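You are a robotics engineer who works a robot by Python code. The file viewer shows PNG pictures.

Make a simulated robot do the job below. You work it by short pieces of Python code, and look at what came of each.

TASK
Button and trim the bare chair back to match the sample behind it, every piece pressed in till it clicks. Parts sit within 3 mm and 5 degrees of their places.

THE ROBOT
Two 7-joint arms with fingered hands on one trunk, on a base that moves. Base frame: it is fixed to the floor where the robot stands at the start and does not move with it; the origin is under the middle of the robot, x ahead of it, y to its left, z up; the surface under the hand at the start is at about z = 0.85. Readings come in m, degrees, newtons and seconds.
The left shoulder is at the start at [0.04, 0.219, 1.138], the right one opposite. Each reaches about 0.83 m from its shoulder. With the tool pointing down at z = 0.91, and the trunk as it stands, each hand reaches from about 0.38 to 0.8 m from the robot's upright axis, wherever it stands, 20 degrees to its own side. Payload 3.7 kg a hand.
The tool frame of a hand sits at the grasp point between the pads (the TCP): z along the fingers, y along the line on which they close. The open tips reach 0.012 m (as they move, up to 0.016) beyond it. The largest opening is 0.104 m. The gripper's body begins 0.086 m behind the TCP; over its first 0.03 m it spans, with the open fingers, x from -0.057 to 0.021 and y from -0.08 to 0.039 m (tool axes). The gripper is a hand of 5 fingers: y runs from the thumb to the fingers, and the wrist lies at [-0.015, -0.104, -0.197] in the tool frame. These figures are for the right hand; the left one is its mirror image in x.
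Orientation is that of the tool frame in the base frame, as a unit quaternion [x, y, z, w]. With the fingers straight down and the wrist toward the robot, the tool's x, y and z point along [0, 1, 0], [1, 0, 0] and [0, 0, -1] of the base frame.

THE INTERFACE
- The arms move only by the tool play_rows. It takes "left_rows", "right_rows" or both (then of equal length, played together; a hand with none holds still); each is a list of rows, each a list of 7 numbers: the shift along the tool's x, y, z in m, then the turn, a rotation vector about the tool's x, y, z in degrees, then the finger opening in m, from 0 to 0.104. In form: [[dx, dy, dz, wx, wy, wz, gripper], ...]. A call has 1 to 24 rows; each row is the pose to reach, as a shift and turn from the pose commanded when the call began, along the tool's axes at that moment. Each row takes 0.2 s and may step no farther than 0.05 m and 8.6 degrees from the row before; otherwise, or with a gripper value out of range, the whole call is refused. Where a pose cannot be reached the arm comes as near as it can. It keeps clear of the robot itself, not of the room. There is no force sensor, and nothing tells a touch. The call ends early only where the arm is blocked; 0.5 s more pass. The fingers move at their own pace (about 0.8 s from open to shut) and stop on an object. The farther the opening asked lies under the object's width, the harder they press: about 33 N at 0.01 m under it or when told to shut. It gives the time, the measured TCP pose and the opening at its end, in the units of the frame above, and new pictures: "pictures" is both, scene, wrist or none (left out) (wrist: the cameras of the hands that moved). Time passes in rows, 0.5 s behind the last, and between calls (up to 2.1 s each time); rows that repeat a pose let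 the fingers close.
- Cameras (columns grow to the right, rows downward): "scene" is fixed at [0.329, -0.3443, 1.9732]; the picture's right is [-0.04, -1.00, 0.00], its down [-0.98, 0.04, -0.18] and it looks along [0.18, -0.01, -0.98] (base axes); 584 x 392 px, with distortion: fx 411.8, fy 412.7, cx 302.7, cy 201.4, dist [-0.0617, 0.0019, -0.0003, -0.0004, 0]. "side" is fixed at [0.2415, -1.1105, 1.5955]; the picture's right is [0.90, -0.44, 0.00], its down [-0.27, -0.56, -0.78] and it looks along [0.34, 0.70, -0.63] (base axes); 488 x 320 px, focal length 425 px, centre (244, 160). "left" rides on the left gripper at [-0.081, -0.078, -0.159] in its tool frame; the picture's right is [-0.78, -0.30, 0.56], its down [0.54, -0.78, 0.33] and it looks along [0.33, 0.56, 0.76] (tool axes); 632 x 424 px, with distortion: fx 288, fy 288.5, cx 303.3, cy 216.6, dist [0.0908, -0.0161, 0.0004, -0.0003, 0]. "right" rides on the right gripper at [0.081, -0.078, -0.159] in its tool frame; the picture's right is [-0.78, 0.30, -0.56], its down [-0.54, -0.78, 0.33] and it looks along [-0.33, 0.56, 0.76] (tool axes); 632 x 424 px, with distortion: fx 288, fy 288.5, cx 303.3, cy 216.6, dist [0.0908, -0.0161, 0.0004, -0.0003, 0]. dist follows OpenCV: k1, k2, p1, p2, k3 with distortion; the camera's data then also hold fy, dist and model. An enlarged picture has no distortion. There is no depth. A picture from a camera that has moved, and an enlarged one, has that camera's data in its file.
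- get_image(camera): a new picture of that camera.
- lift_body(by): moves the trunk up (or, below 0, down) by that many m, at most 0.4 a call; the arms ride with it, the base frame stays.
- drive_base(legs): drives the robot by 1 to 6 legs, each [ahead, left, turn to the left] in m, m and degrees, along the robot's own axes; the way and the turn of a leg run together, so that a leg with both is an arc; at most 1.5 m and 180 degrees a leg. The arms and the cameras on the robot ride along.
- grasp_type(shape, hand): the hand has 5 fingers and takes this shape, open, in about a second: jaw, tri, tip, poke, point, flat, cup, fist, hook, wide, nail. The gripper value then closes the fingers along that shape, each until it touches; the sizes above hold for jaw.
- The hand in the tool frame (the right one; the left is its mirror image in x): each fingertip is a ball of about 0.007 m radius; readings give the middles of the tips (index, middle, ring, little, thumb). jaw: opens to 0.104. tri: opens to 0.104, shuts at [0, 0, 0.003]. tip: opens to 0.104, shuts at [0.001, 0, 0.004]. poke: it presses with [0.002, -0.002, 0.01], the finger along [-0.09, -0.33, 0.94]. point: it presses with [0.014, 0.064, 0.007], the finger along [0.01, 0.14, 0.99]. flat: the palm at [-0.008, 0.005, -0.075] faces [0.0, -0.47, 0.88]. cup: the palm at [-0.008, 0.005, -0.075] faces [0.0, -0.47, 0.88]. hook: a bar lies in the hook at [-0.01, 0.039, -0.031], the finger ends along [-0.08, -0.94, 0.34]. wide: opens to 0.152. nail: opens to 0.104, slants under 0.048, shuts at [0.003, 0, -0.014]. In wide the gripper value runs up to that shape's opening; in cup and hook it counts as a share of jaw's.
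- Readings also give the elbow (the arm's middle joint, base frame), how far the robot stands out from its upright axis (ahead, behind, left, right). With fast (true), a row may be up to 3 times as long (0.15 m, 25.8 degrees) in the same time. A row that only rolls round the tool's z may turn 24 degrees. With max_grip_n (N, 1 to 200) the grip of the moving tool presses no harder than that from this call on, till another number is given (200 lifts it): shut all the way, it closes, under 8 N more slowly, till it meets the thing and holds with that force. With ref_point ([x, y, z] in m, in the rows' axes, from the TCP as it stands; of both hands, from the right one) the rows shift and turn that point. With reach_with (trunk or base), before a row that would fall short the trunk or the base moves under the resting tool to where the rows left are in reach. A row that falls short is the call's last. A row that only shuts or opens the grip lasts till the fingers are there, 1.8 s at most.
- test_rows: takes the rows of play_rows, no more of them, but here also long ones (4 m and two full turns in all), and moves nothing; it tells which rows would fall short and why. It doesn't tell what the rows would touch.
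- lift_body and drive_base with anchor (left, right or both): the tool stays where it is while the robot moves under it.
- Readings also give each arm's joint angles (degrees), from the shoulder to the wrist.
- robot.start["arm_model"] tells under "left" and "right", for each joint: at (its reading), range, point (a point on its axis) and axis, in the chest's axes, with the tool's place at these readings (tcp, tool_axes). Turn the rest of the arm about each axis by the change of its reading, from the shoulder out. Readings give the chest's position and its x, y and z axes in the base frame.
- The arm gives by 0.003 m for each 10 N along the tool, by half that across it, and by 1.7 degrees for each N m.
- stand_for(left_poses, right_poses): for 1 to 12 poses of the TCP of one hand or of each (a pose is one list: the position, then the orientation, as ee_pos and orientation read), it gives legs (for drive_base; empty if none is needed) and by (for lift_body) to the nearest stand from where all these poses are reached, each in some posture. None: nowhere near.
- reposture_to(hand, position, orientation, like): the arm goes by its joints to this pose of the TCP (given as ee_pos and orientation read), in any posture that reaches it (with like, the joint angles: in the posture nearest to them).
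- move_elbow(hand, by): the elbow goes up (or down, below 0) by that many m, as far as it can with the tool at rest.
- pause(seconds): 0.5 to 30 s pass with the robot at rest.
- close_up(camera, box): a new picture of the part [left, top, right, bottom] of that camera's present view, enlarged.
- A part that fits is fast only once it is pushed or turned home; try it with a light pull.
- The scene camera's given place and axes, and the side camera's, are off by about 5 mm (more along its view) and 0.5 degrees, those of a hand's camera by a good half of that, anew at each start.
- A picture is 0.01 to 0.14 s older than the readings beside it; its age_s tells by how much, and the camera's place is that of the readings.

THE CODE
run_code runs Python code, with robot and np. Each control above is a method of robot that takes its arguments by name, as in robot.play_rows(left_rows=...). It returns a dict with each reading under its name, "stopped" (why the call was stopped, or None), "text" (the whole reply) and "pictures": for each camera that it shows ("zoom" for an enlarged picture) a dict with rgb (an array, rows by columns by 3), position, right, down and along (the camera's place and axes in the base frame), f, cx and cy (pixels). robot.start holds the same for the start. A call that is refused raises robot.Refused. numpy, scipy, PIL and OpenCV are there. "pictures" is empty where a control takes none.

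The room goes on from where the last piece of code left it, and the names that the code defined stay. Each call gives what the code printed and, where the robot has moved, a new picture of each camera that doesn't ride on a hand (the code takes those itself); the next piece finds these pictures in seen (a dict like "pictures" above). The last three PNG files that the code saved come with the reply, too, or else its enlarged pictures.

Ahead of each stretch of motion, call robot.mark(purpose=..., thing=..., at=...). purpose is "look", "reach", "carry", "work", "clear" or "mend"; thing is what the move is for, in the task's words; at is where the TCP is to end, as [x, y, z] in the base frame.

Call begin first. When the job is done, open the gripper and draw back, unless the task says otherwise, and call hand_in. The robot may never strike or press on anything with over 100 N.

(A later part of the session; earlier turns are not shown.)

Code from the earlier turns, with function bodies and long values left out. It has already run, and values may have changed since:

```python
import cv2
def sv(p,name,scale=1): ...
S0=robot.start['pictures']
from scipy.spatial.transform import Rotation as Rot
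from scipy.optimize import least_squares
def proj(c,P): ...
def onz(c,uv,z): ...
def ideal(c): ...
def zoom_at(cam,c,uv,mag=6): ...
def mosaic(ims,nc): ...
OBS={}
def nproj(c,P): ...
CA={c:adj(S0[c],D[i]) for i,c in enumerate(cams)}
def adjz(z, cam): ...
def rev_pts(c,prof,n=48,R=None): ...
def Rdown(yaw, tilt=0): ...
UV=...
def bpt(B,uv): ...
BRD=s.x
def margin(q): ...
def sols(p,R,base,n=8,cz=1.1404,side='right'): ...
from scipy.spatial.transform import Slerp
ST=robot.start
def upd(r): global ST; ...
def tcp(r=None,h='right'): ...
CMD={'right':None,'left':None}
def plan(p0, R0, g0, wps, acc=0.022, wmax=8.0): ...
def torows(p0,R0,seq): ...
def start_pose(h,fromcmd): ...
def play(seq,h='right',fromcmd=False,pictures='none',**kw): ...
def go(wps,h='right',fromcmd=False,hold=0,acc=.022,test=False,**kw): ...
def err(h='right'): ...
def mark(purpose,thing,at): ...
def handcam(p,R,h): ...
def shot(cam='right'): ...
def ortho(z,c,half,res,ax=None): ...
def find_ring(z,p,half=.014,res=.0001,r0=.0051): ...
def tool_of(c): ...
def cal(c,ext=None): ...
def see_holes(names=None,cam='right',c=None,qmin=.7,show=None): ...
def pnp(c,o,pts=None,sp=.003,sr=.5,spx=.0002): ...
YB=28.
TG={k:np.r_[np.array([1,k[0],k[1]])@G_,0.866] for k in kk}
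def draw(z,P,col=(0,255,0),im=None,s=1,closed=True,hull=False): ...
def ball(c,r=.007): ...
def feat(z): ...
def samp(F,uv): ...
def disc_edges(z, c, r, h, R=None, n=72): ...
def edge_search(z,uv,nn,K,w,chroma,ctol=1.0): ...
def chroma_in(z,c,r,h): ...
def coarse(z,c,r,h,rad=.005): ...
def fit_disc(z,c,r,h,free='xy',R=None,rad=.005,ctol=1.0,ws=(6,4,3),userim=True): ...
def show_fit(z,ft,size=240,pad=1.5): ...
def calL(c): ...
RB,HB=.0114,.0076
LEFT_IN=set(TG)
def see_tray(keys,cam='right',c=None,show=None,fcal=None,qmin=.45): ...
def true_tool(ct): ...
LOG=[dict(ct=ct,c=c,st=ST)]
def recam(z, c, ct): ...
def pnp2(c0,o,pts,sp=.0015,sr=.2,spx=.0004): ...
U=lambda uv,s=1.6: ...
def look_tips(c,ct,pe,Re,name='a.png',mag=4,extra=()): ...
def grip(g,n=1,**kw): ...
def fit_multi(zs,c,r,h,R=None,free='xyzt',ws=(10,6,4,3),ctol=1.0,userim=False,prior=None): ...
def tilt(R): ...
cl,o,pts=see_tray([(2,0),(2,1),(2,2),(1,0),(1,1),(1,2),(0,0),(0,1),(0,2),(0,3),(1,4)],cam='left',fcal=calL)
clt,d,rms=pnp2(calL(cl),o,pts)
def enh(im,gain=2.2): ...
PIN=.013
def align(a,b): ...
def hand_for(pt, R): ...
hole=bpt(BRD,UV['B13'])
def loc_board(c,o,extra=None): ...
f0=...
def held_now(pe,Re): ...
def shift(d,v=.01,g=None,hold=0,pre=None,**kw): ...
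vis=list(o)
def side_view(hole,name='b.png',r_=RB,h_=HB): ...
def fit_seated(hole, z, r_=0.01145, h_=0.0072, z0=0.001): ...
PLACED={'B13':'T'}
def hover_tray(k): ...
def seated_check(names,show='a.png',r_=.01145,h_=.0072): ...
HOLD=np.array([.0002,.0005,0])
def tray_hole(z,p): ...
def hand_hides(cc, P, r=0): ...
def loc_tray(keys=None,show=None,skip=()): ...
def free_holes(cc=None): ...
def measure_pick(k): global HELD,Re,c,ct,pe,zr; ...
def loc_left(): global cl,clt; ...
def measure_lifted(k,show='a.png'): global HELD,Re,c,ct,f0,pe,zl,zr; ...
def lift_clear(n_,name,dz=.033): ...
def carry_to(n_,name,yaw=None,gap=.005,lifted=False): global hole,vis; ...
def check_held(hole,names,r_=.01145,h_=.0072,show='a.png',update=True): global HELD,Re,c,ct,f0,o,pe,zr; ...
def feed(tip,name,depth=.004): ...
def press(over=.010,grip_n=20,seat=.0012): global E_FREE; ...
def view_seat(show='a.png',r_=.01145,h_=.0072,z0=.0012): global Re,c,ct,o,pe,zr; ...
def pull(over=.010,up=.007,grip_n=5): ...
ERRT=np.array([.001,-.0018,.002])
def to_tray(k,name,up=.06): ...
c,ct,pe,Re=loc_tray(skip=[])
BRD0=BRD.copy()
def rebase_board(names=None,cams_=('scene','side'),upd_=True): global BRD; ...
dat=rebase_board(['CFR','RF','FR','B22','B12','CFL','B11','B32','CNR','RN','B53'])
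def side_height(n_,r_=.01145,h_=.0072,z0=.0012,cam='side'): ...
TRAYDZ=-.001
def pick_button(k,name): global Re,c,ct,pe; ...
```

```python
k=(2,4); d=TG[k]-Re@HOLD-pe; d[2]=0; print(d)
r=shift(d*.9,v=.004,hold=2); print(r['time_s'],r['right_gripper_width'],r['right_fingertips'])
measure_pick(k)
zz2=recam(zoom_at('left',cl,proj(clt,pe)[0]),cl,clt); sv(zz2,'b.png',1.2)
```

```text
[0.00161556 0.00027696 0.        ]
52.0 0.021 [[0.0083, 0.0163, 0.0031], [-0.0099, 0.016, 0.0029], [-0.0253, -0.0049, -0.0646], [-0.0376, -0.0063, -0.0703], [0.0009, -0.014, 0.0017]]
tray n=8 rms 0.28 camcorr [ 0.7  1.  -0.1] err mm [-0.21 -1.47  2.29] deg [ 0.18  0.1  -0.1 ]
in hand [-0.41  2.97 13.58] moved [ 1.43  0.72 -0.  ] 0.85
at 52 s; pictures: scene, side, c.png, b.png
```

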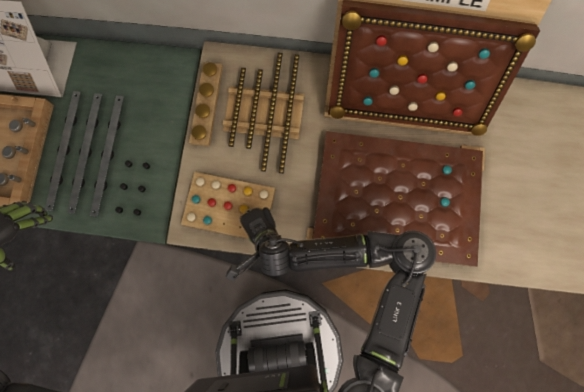

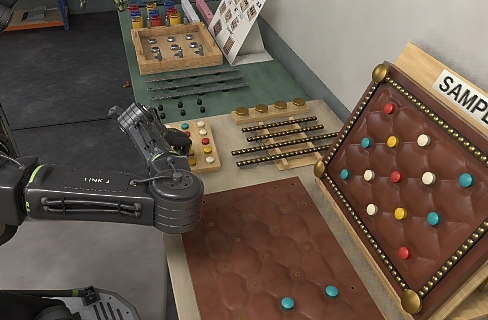

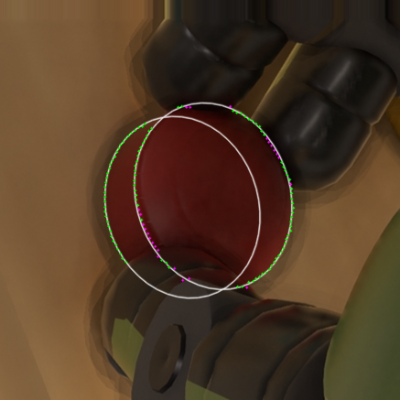

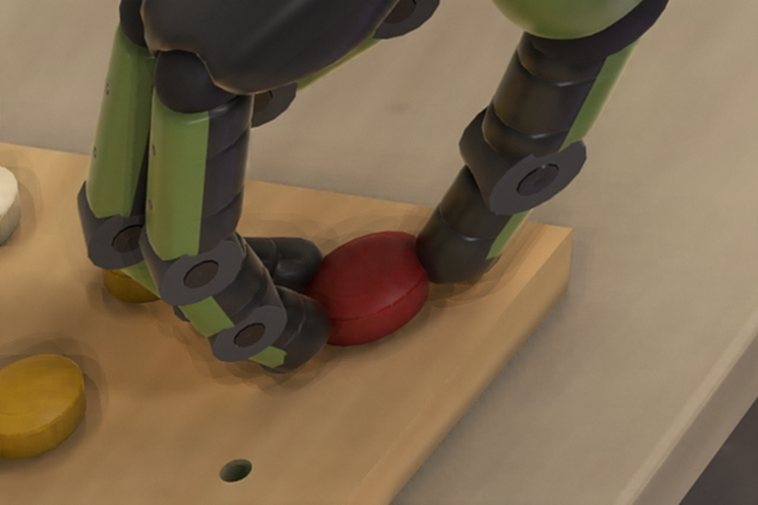

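```python
lift_clear('B53','red button'); measure_lifted(k)
```

```text
lifted 53.2 0.0205
tray n=8 rms 0.62 camcorr [-0.5  1.9 -1.4] err mm [0.07 0.32 0.76] deg [-0.06  0.12 -0.68]
left n 7 rms 0.35 [ 0.2 -0.4  0.1]
1 [-0.1   0.43  0.02] tilt [5.25 1.41] [np.float64(0.77)] tip [ -1.29   0.11 -12.93]
1 [0.2  0.37 0.01] tilt [4.09 0.9 ] [np.float64(0.89)] tip [ -0.73   0.17 -12.96]
2 [-0.06  0.44  0.02] tilt [5.17 1.27] [np.float64(0.76), np.float64(0.85)] tip [ -1.23   0.15 -12.92]
HELD [1.000e-02 3.120e+00 1.355e+01]
at 53 s; pictures: scene, side, a.png
```

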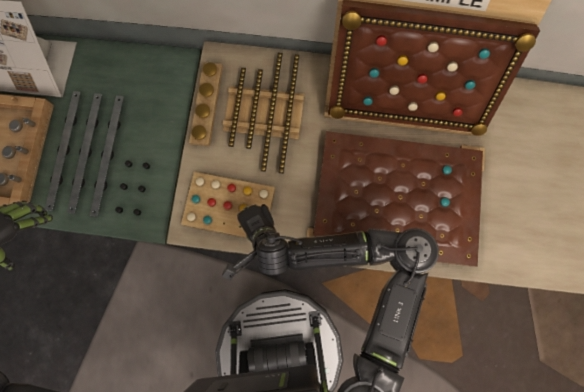

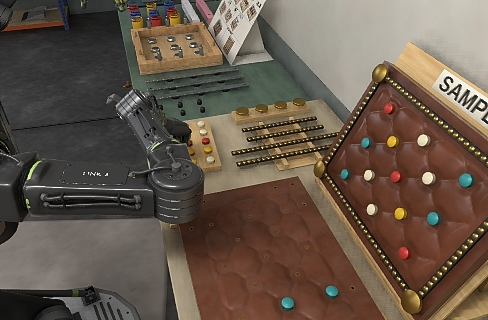

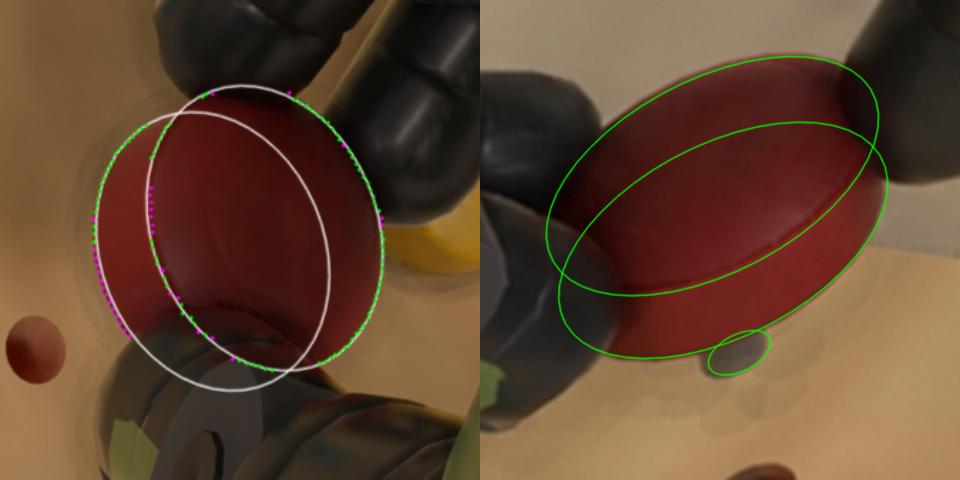

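```python
ax=np.array([np.sin(np.radians(4.0)),np.sin(np.radians(1.0)),1.]); ax/=np.linalg.norm(ax)
HELD=dict(c=Re.T@(f0['c']+[.00015,0,0]-pe),ax=Re.T@ax); H2=dict(HELD)
ERRB=np.array([-.0003,-.0012,.004])
carry_to('B53','red button',lifted=True)
tip=check_held(hole,vis,update=False)
hb,Rb=held_now(pe,Re); print('by earlier hold',((hb-Rb[:,2]*PIN-hole)*1000).round(2),tilt(Rb))
```

```text
over B53 57.3 0.0204 [87.1, 107.9, -91.9, 102.6, 112.0, -49.9, -37.1]
['FL', 'NR', 'RN', 'B11', 'B12', 'B21', 'B31', 'B32', 'B41', 'B42', 'B52', 'B53']
loc n=11 rms 0.17 camcorr [ 0.3 -0.   2. ] err mm [-2.09 -2.68  5.84] deg [-0.29  0.18 -0.57]
moved in hand [-0.22  0.06  0.01] tilt [3.21 0.21] rms 0.71 q 0.68 tip-hole [-2.77 -1.57  6.84] base-hole [-2.04 -1.52 19.82]
by earlier hold [-1.86 -1.65  6.82] [0.18 0.29]
at 57 s; pictures: scene, side, a.png
```

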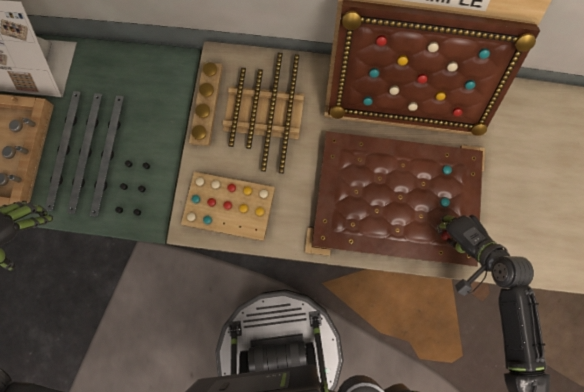

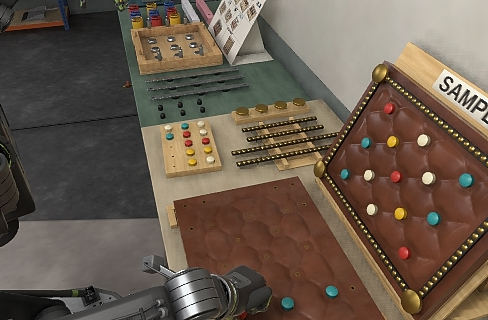

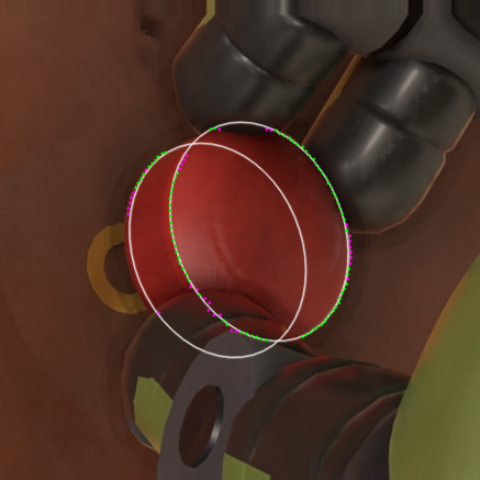

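```python
def tip_now():
    hb,Rb=held_now(pe,Re); return hb-Rb[:,2]*PIN
def to_mouth(tip,gap=.002):
    d=hole+[0,0,gap]-tip; r=shift(d,v=.003,hold=1); print('mouth',r['time_s'])
to_mouth(tip_now()+[-.0002,0,0],gap=.0025)
tip=check_held(hole,vis,update=False); print('by earlier hold',((tip_now()-hole)*1000).round(2))
```

```text
mouth 57.9
loc n=11 rms 0.22 camcorr [-0.4  0.9  2.3] err mm [-1.88 -2.02  6.05] deg [-0.31  0.22 -0.51]
moved in hand [-0.22  0.05  0.01] tilt [3.27 0.3 ] rms 0.69 q 0.66 tip-hole [-0.52  0.71  2.73] base-hole [ 0.22  0.78 15.71]
by earlier hold [0.39 0.66 2.71]
at 58 s; pictures: scene, side, a.png
```

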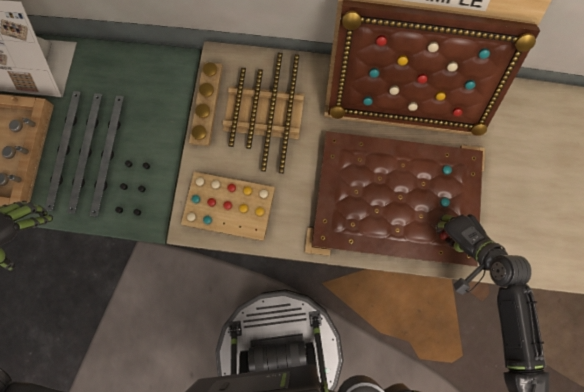

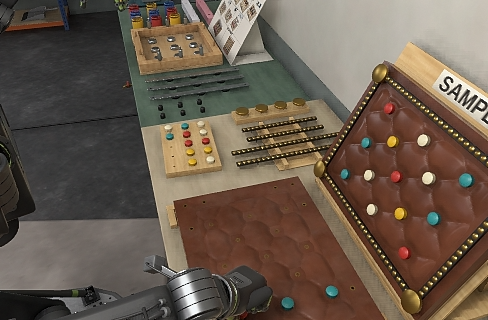

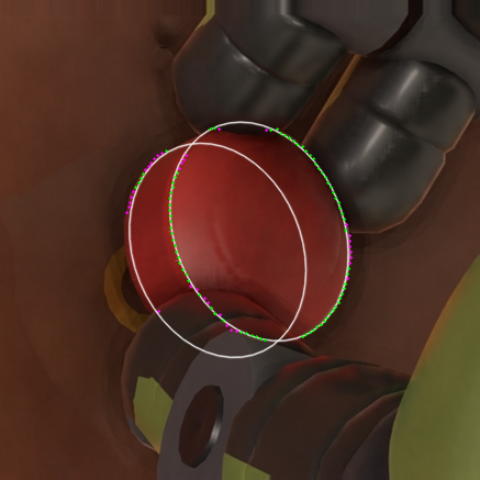

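```python
feed(tip_now()+[-.0002,.0001,0],'red button',depth=.005)
tip=check_held(hole,vis,update=False); print('by earlier hold',((tip_now()-hole)*1000).round(2))
```

```text
fed 58.8
loc n=10 rms 0.23 camcorr [-0.1  0.9  2.4] err mm [-1.98 -1.41  4.7 ] deg [-0.28  0.22 -0.57]
moved in hand [-0.13  0.02  0.  ] tilt [2.9  0.09] rms 0.77 q 0.65 tip-hole [-0.64  0.58 -6.32] base-hole [0.01 0.6  6.66]
by earlier hold [ 0.1   0.51 -6.34]
at 59 s; pictures: scene, side, a.png
```

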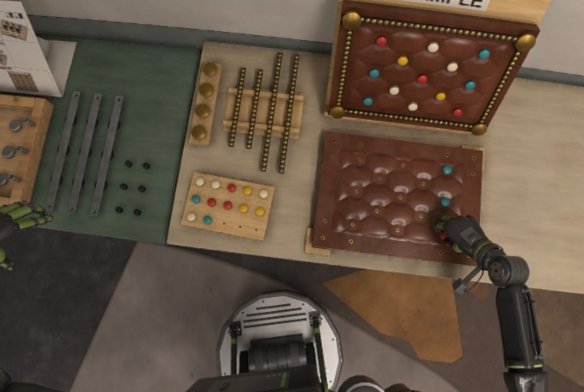

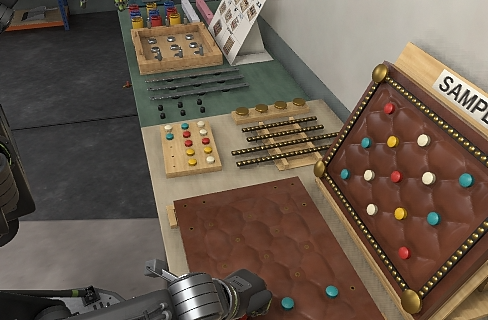

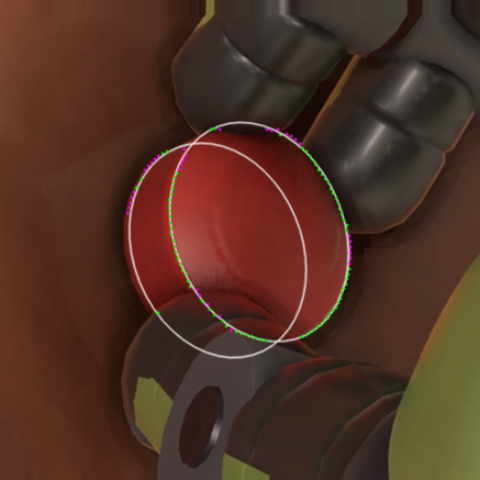

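```python
press(); dz=view_seat('a.png')
if dz[2]<.0024:
    pull(); dz=view_seat('b.png')
```

```text
pressed 60.0
loc n=10 rms 0.20 camcorr [0.3 2.3 1.6] err mm [-2.93 -1.14 15.53] deg [-0.4  -0.33 -0.75]
seat [0.18 0.68 2.23] q 0.73 tcp over hole [-4.6 -1.3 15.3] width 0.019
pulled 61.5
loc n=10 rms 0.20 camcorr [0.2 1.  1.8] err mm [-2.57 -1.25  4.51] deg [-0.28  0.22 -0.57]
seat [0.1  0.38 0.15] q 0.33 tcp over hole [-4.2 -1.5 22.3] width 0.0197
at 61 s; pictures: scene, side, a.png, b.png
```

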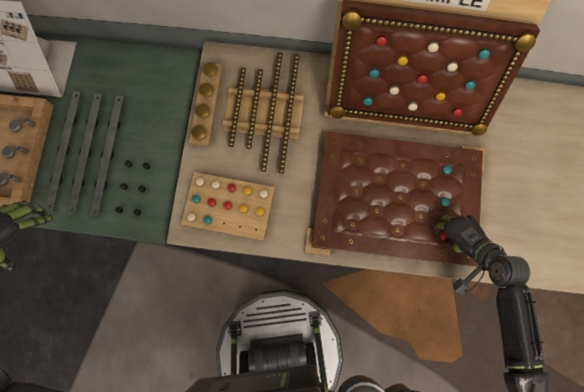

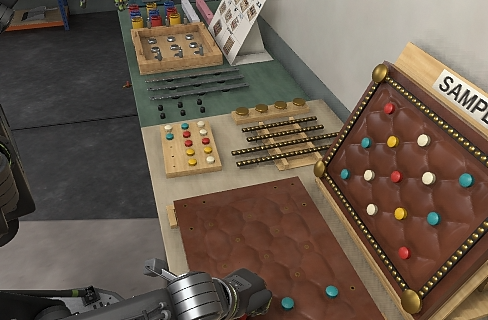

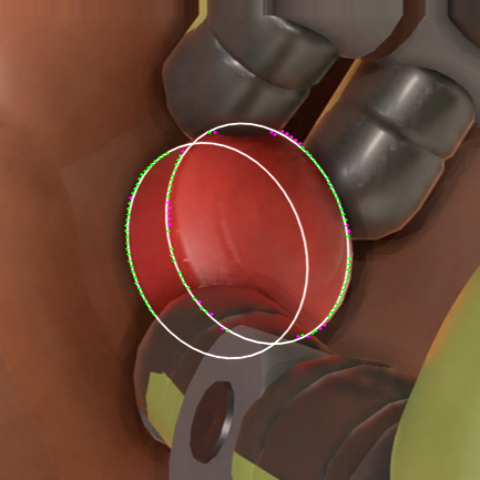

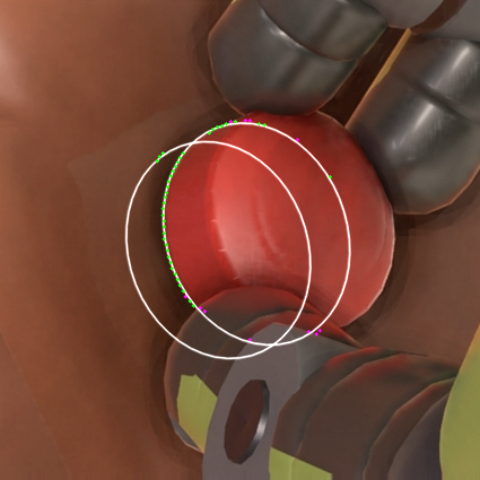

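```python
mark('mend','red button',hole+[0,0,.017])
p,R=CMD['right']; d=hole-tip_now(); print(d)
seq=plan(p,R,0.,[dict(p=p+[d[0]*.5,d[1]*.5,.008],v=.004)]); r=play(seq+[seq[-1]],fromcmd=True,max_grip_n=10)
tip=check_held(hole,vis,update=False); print('by earlier hold',((tip_now()-hole)*1000).round(2))
```

```text
[ 5.00739731e-04 -7.02396377e-05  3.99808870e-03]
loc n=11 rms 0.27 camcorr [0.  1.5 2. ] err mm [-2.39 -0.79  4.3 ] deg [-0.31  0.22 -0.56]
moved in hand [-0.31  0.49  0.  ] tilt [ 2.18 -0.8 ] rms 0.85 q 0.94 tip-hole [-0.83  1.23  3.81] base-hole [-0.33  1.05 16.8 ]
by earlier hold [-0.07  0.49  3.8 ]
at 62 s; pictures: scene, side, a.png
```

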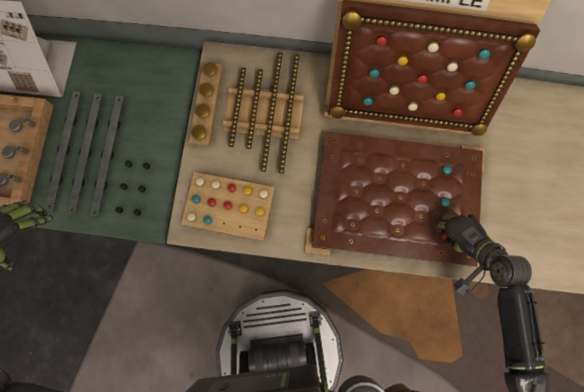

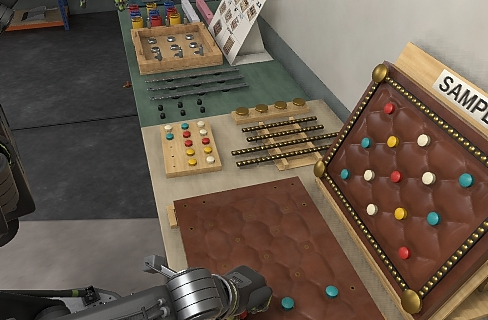

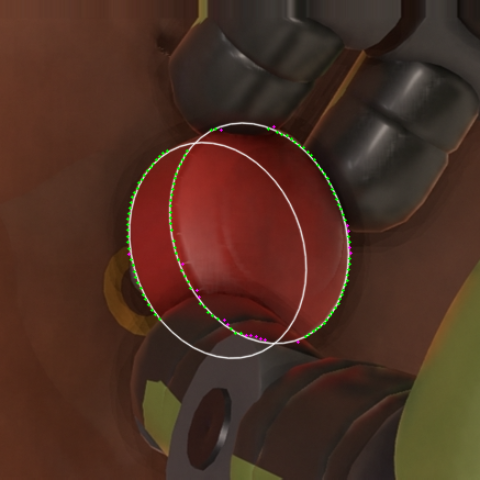

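```python
r=shift([.0002,-.0013,-.0135],v=.003,pre=[.0002,-.0013,-.001],hold=1)
tip=check_held(hole,vis,update=False); print('by earlier hold',((tip_now()-hole)*1000).round(2))
if tip[2]-hole[2]<-.007 and np.linalg.norm((f0['c']-hole)[:2])<.0013:
    p,R=CMD['right']; e_=pe-p; tgt=hole+[0,0,.0175]-Rdown(YB)@HOLD-e_
    r=play([(p,R,.032),(p,R,.034),((p+tgt)/2,Slerp([0,1],Rot.from_matrix([R,Rdown(YB)]))(.5).as_matrix(),.034),(tgt,Rdown(YB),.034),(tgt,Rdown(YB),.034),(tgt,Rdown(YB),.034)],fromcmd=True)
    dz=view_seat('b.png',z0=.0025)
```

```text
loc n=10 rms 0.16 camcorr [0.7 1.4 1.2] err mm [-2.41 -0.3   4.4 ] deg [-0.29  0.18 -0.55]
moved in hand [-0.14  0.35  0.  ] tilt [1.75 0.11] rms 0.67 q 0.63 tip-hole [-0.37  0.08 -9.6 ] base-hole [0.03 0.1  3.4 ]
by earlier hold [ 0.13 -0.32 -9.6 ]
loc n=9 rms 0.19 camcorr [1.2 0.5 1.8] err mm [-1.77 -1.    4.13] deg [-0.12 -0.16 -0.64]
seat [0.08 0.25 2.42] q 1.08 tcp over hole [ 0.3 -1.1 17.2] width 0.0345
at 66 s; pictures: scene, side, a.png, b.png
```

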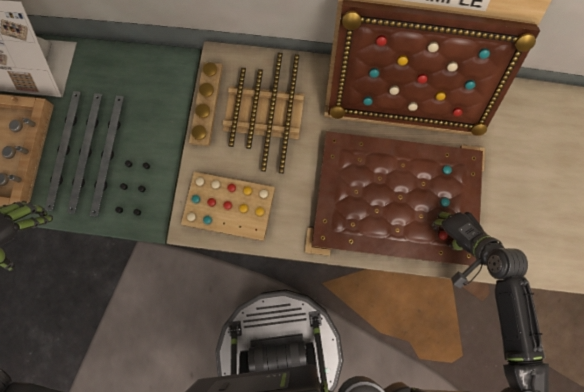

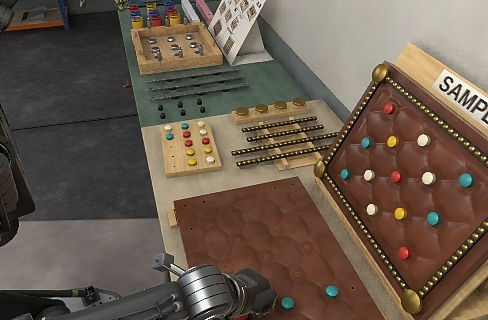

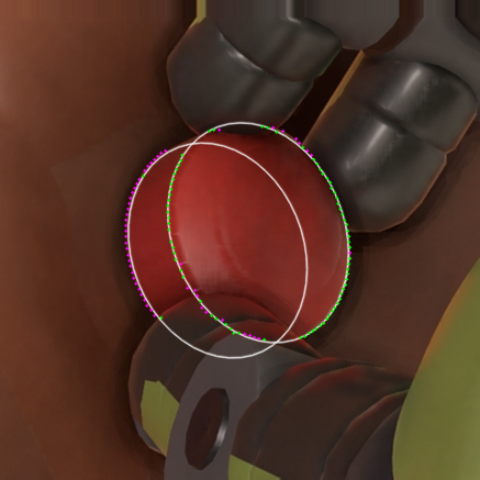

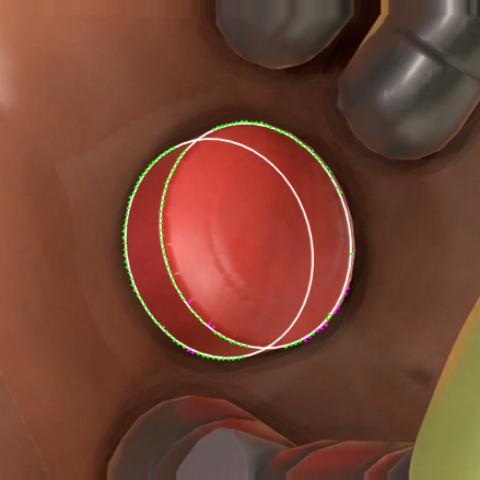

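```python
p,R=CMD['right']; p=p+[-.0003,.0007,.0004]
r=play([(p,R,0.)]*3,fromcmd=True,max_grip_n=14)
dz=view_seat('c.png',z0=.0024)
f0=dict(c=hole+[0,0,dz[2]])
mark('work','red button',hole+[0,0,.0165])
press(over=.011); dz=view_seat('a.png')
if dz[2]<.0019:
    pull(over=.011); dz=view_seat('b.png')
```

```text
loc n=9 rms 0.22 camcorr [0.5 0.7 2.5] err mm [-2.2  -1.03  3.91] deg [-0.09 -0.12 -0.62]
seat [0.14 0.42 3.74] q 0.75 tcp over hole [-0.4 -0.4 17.4] width 0.0147
pressed 69.2
loc n=9 rms 0.23 camcorr [0.6 2.2 2.8] err mm [-1.85 -1.36 15.82] deg [-0.13 -0.46 -0.42]
seat [0.08 0.26 2.41] q 0.81 tcp over hole [-0.1 -0.8 15.8] width 0.0145
at 69 s; pictures: scene, side, c.png, a.png
```

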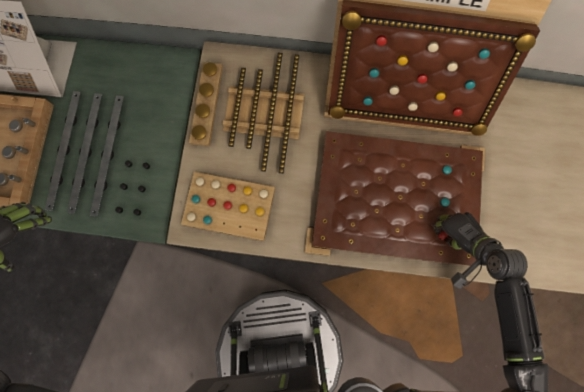

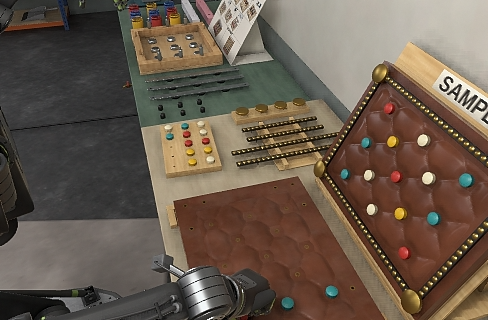

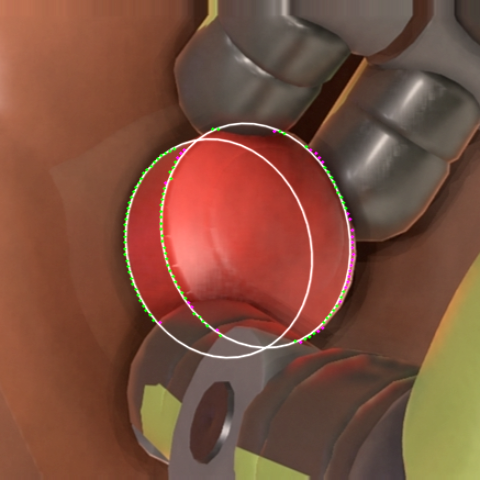

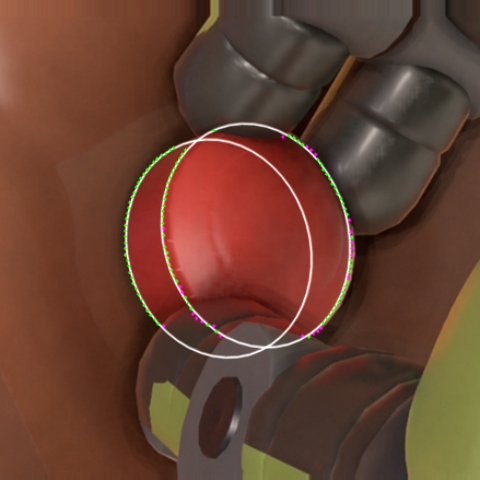

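```python
pull(over=.011,up=.005); dz=view_seat('b.png',z0=.003)
zz=recam(zoom_at('right',c,proj(ct,hole+[0,0,.005])[0]),c,ct); im=cv2.resize(enh(zz['rgb'],1.3),None,fx=1.6,fy=1.6,interpolation=cv2.INTER_CUBIC)
im=draw(zz,rev_pts(hole+[0,0,.0014],[(.01145,0),(.01145,.0072)]),im=im,s=1.6,hull=True); sv(im,'a.png')
```

```text
pulled 70.8
loc n=10 rms 0.23 camcorr [-0.5  1.3  0.9] err mm [-1.1  -1.73  4.92] deg [-0.08 -0.07 -0.31]
seat [-0.01 -0.02  1.7 ] q 0.72 tcp over hole [ 0.7 -1.1 21.9] width 0.0131
at 71 s; pictures: scene, side, b.png, a.png
```

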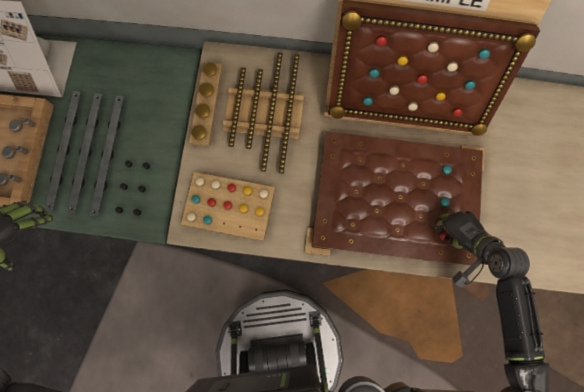

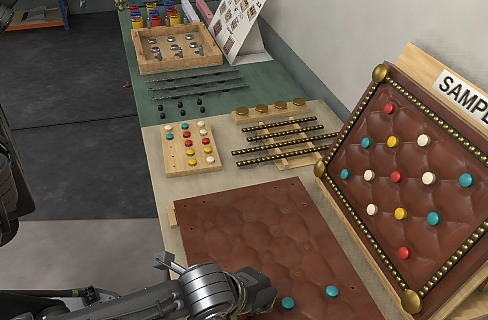

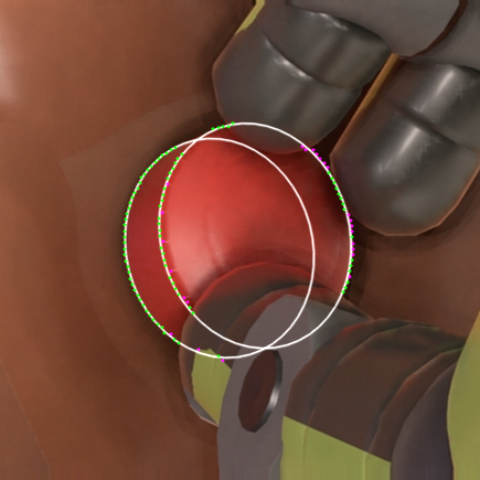

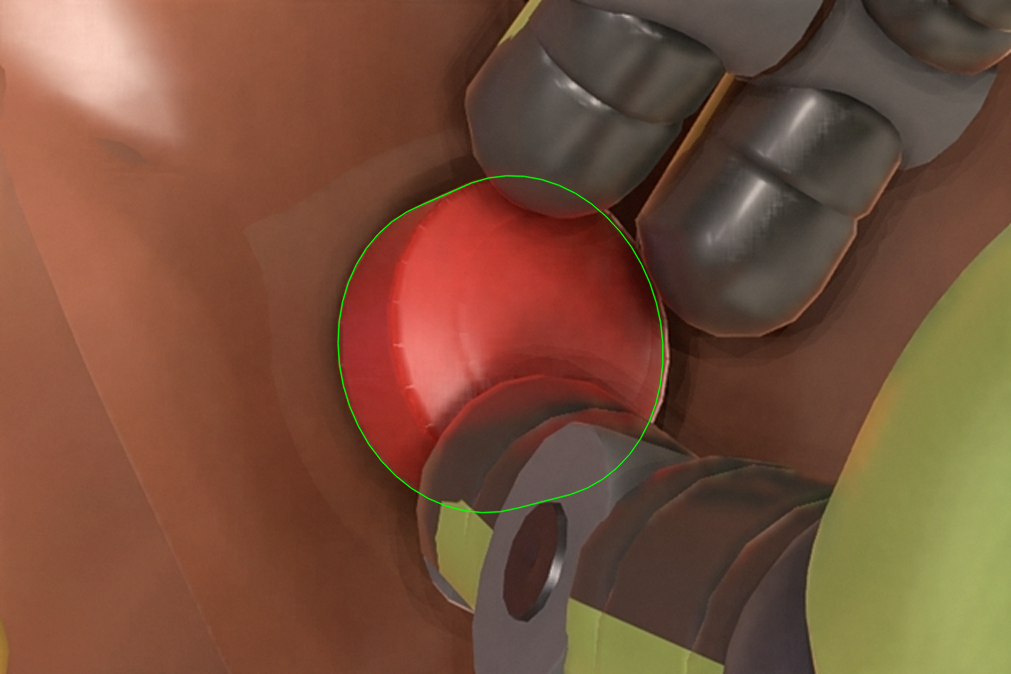

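```python
PLACED['B53']='R'; HOLD=np.array([.0002,.0003,0]); ERRT=np.array([.001,-.0017,.0015])
def loc_tray(keys=None,show=None,skip=()):
    c=shot(); cc=cal(c); H,W=c['rgb'].shape[:2]
    def okp(k,m):
        uv=proj(cc,TG[k]+[0,0,.004])[0]; return 18<uv[0]<W-18 and 18<uv[1]<H-18 and not hand_hides(cc,TG[k]+[0,0,.004],m)
    ks=[k for k in LEFT_IN if k not in skip and okp(k,8)][:9]
    _,o,pts=see_tray(ks,c=c,show=show,qmin=.4); nb=len(o)
    if len(o)<8:
        for k in [k for k in TG if k not in LEFT_IN and k not in skip and okp(k,4)][:10-len(o)]:
            p=TG[k]+[0,0,TRAYDZ]; z=cal(zoom_at('right',c,proj(cc,p)[0])); pp,q,rr=tray_hole(z,p)
            if q>.55 and .0026<rr<.0033: o[k]=nproj(z,pp)[0]; pts[k]=p
    ct,d,rms=pnp2(cc,o,pts); pe,Re=true_tool(ct); LOG.append(dict(ct=ct,c=c,st=ST,cmd=CMD['right']))
    print('tray n=%d+%d rms %.2f'%(nb,len(o)-nb,rms),'camcorr',(d[:3]*1000).round(1),'err mm',((pe-CMD['right'][0])*1000).round(2),'deg',Rot.from_matrix(Re@CMD['right'][1].T).as_rotvec(degrees=True).round(2),'read',((tcp()[0]-pe)*1000).round(1))
    return c,ct,pe,Re
def to_tray(k,name,up=.06):
    global c,ct,pe,Re
    tgt=TG[k]+[0,0,.0195]-Rdown(YB)@HOLD; p,R=CMD['right']
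    mark('reach',name,tgt+[0,0,-.0045]); tgt=tgt-ERRT
    r=go([dict(p=p+[0,0,.008],g=.03,v=.012,b=.003),dict(p=p+[-.002,.006,up],g=.037,b=.035),dict(p=tgt+[0,-.004,.07],R=Rdown(YB),b=.045),dict(p=tgt+[0,0,.008],v=.018,b=.003),dict(p=tgt,g=.036,v=.004)],fromcmd=True,hold=2); print('at tray',r['time_s'],r['right_gripper_width'],r['right_joint angles'])
    c,ct,pe,Re=loc_tray(skip=[k])
    zr=recam(zoom_at('right',c,proj(ct,TG[k]+[0,0,.004])[0]),c,ct); f=fit_disc(zr,TG[k],RB,HB,userim=False); print('target seen at',((f['c']-TG[k])*1000).round(2),round(f['q'],2))
    sv(show_fit(zr,f,400,2.6),'a.png'); return f
def pick_button(k,name,off=np.zeros(3),hz=.0150):
    global c,ct,pe,Re
    tgt=TG[k]+off+[0,0,hz]-Re@HOLD; p,R=CMD['right']; e=tgt-pe; print('to go',(e*1000).round(2))
    if np.linalg.norm(e[:2])>.005: raise RuntimeError('off')
    r=play([(p+e*[.8,.8,.5],R,.0335),(p+e,R,.031)],fromcmd=True)
    r=play([(p+e,R,0.)]*2,fromcmd=True,max_grip_n=12)
    print('closed',r['time_s'],r['right_fingertips'][0][1],r['right_fingertips'][1][1],r['right_fingertips'][4][1]); measure_pick(k)
f=to_tray((0,4),'white button')
```

```text
at tray 75.5 0.0353 [82.3, 33.6, -89.2, 101.1, 54.6, -62.8, 52.3]
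tray n=9+0 rms 0.61 camcorr [0.7 1.4 0.1] err mm [-0.04 -3.87  1.14] deg [-0.23  0.09 -0.66] read [ 1.4 -0.3 -1.5]
target seen at [ 0.09 -0.1   0.  ] 0.43
at 76 s; pictures: scene, side, a.png
```

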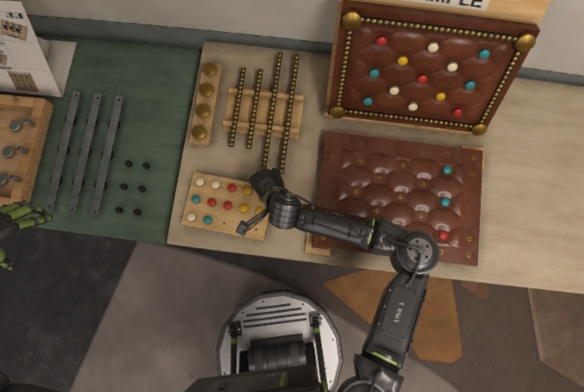

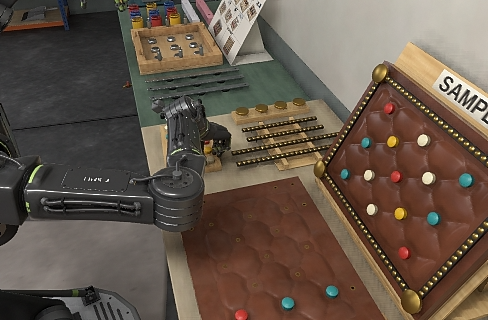

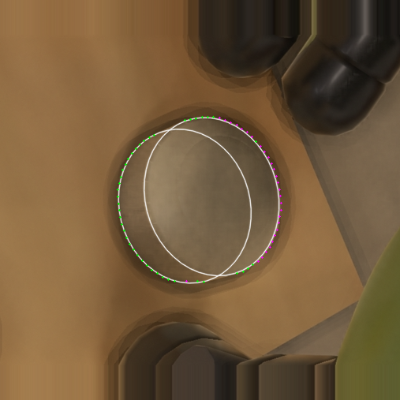

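```python
CMD['right']=(pe,Re)
pick_button((0,4),'white button')
zz2=recam(zoom_at('left',cl,proj(clt,pe)[0]),cl,clt); sv(zz2,'b.png',1.2)
```

```text
to go [ 1.03  2.17 -4.14]
closed 77.7 0.0132 0.0124 -0.0176
tray n=9+0 rms 0.64 camcorr [-0.8  1.5  0.4] err mm [-0.62  1.18  0.73] deg [ 0.01 -0.02  0.02] read [1.2 0.9 0.5]
in hand [-1.34 -0.24 15.74] moved [-0.41 -0.5   0.  ] 0.73
at 78 s; pictures: scene, side, c.png, b.png
```

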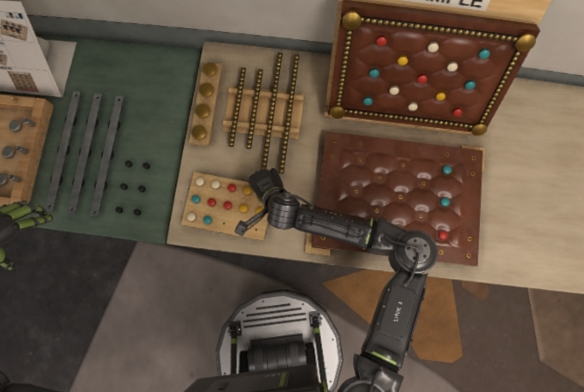

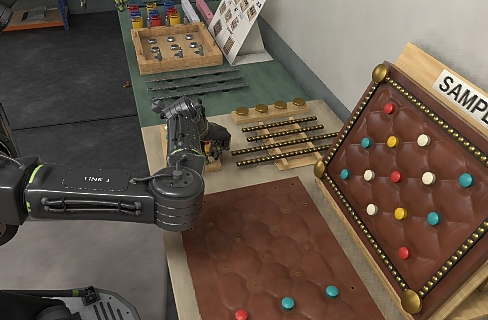

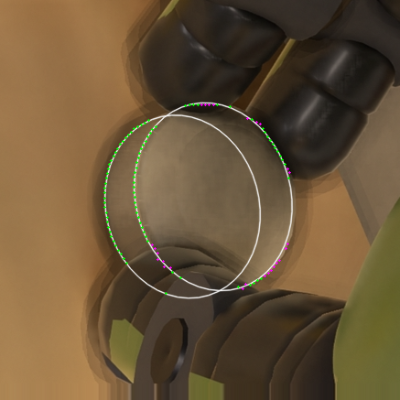

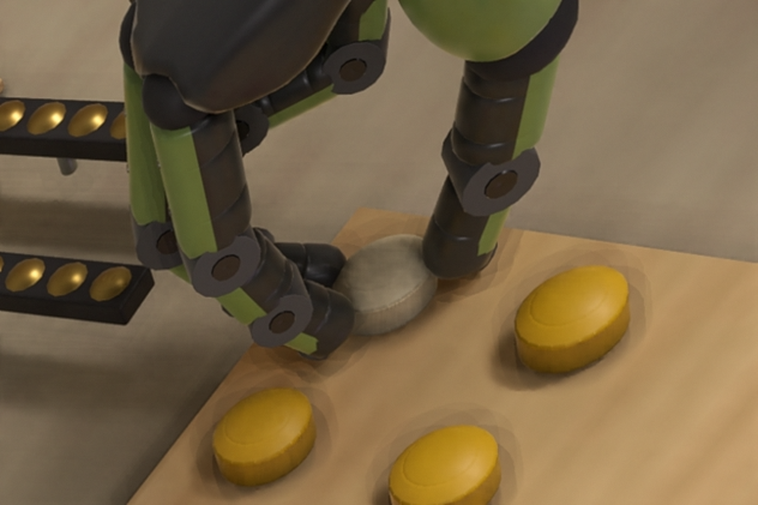

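```python
k=(0,4); lift_clear('B22','white button'); measure_lifted(k)
```

```text
lifted 79.0 0.0147
tray n=9+0 rms 0.55 camcorr [-0.8  1.5  1.4] err mm [-0.82  0.55  1.8 ] deg [0.08 0.02 0.05] read [ 1.9 -0.8 -0.6]
left n 7 rms 0.32 [ 0.3 -0.3  0.4]
1 [-0.2   0.14  0.01] tilt [ 0.48 -3.49] [np.float64(0.68)] tip [ -0.31   0.93 -12.97]
1 [ 0.31 -0.07  0.  ] tilt [-0.07 -2.9 ] [np.float64(0.89)] tip [  0.33   0.59 -12.98]
2 [-0.2   0.21  0.36] tilt [-0.19 -3.38] [np.float64(0.68), np.float64(0.77)] tip [ -0.16   0.98 -12.61]
HELD [-1.06 -0.32 15.38]
at 79 s; pictures: scene, side, a.png
```

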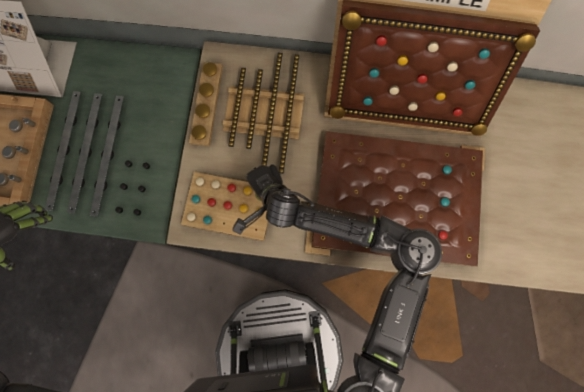

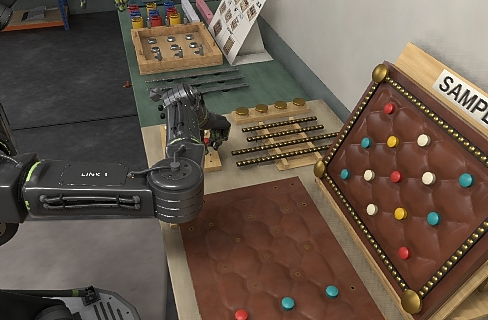

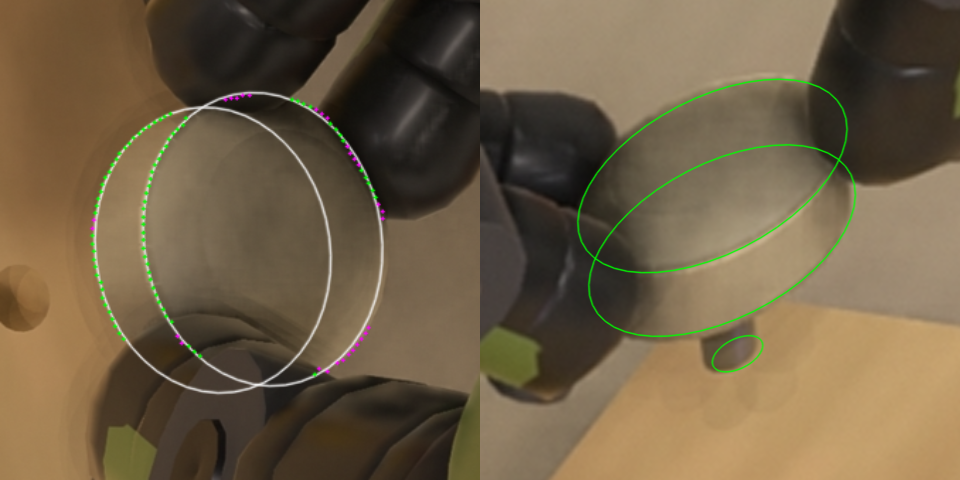

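```python
ERRB=np.array([-.001,.0015,.004])
carry_to('B22','white button',lifted=True,gap=.0045)
tip=check_held(hole,vis,update=False); print('by earlier hold',((tip_now()-hole)*1000).round(2))
```

```text
over B22 82.9 0.0132 [78.2, 77.4, -78.8, 79.5, 99.6, -55.8, -26.2]
['CFR', 'FL', 'B11', 'B12', 'B21', 'B22', 'B31', 'B32', 'B41', 'B42']
loc n=9 rms 0.31 camcorr [-1.6  0.5  1. ] err mm [2.92 1.03 0.9 ] deg [0.17 0.03 0.22]
moved in hand [-0.12 -0.09  0.  ] tilt [-0.97  0.38] rms 0.45 q 0.65 tip-hole [ 4.03 -0.6   1.4 ] base-hole [ 3.81 -0.51 14.4 ]
by earlier hold [ 3.92 -0.39  1.4 ]
at 83 s; pictures: scene, side, a.png
```

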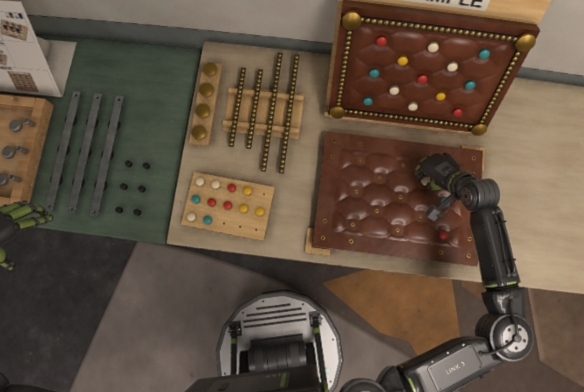

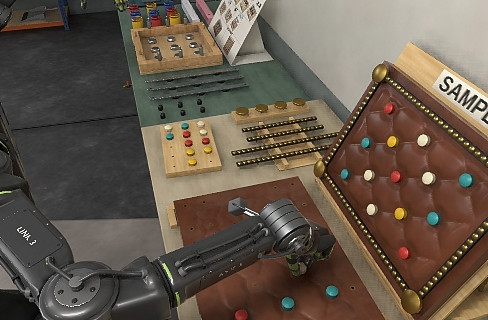

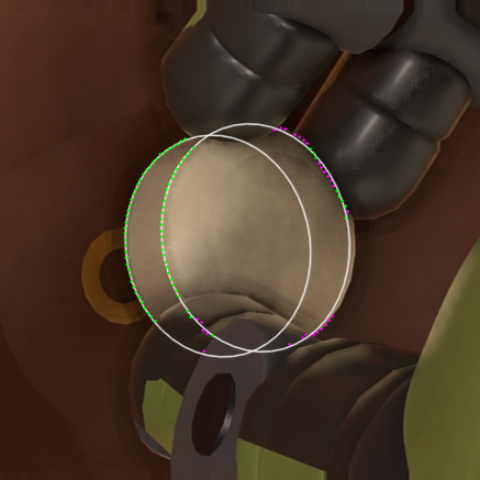

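```python
ERRB=np.array([.002,.0006,.001])
to_mouth(tip_now(),gap=.002)
tip=check_held(hole,vis,update=False); print('by earlier hold',((tip_now()-hole)*1000).round(2))
t=(tip+tip_now())/2
if np.linalg.norm((t-hole)[:2])<.0015:
    feed(t,'white button',depth=.005); tip=check_held(hole,vis,update=False,show='b.png'); print('by earlier hold',((tip_now()-hole)*1000).round(2))
```

```text
mouth 83.7
loc n=9 rms 0.34 camcorr [-0.1  2.4  1.2] err mm [2.98 2.37 0.67] deg [0.16 0.06 0.26]
moved in hand [-0.2   0.19  0.  ] tilt [-1.89 -0.63] rms 0.49 q 0.68 tip-hole [0.28 1.63 1.77] base-hole [-0.14  1.49 14.77]
by earlier hold [0.04 1.34 1.76]
fed 84.8
loc n=9 rms 0.24 camcorr [0.2 2.9 1.6] err mm [3.5  2.08 0.99] deg [0.22 0.16 0.19]
moved in hand [-1.11  0.26  0.  ] tilt [-0.34 -0.62] rms 0.67 q 0.66 tip-hole [-0.64 -0.06 -4.68] base-hole [-0.72 -0.2   8.32]
by earlier hold [ 0.35 -0.41 -4.68]
at 85 s; pictures: scene, side, a.png, b.png
```

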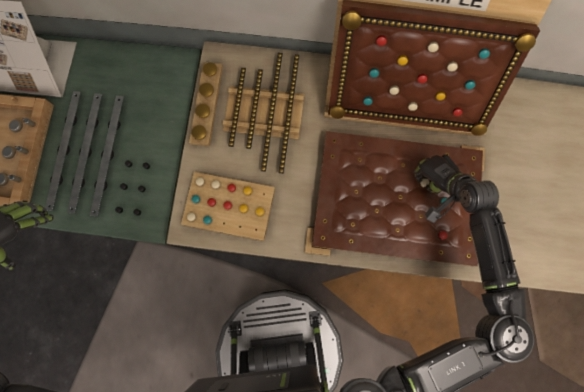

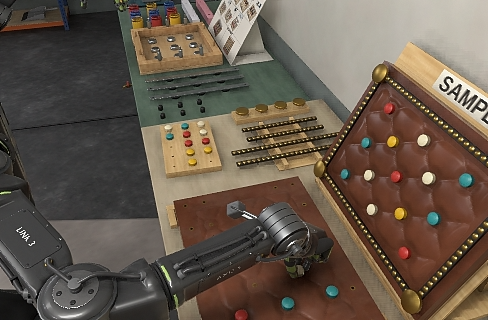

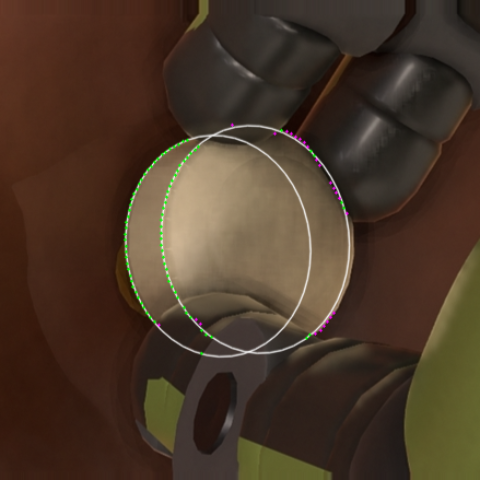

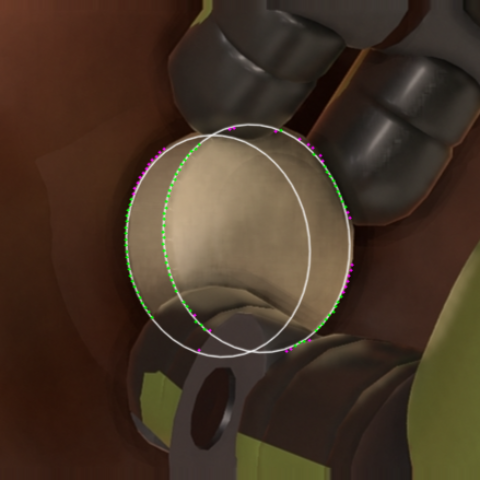

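```python
def press(over=.011,grip_n=18,seat=.0012,lat=None):
    hb,Rb=held_now(pe,Re); d=hole+[0,0,seat]-(hb+f0['c'])/2
    r=shift([d[0],d[1],d[2]-over],v=.004,pre=[d[0],d[1],d[2]*.5],max_grip_n=grip_n,hold=2); print('pressed',r['time_s'])
def pull(over=.011,up=.005,grip_n=5):
    r=shift([0,0,over+up+.001],v=.004,max_grip_n=grip_n); print('pulled',r['time_s'])
press(); dz=view_seat('a.png')
if dz[2]<.0026:
    pull(); dz=view_seat('b.png')
```

```text
pressed 86.3
loc n=9 rms 0.28 camcorr [-0.5  2.9  3.1] err mm [ 3.62  2.81 15.41] deg [ 0.16 -0.81 -0.07]
seat [-0.01 -0.02  1.28] q 0.73 tcp over hole [ 0.6  2.6 19.9] width 0.0134
pulled 87.9
loc n=9 rms 0.31 camcorr [-0.1  1.3  2. ] err mm [3.82 2.17 0.95] deg [0.19 0.11 0.23]
seat [0.01 0.03 1.37] q 0.72 tcp over hole [ 0.8  1.9 22.4] width 0.0135
at 88 s; pictures: scene, side, a.png, b.png
```

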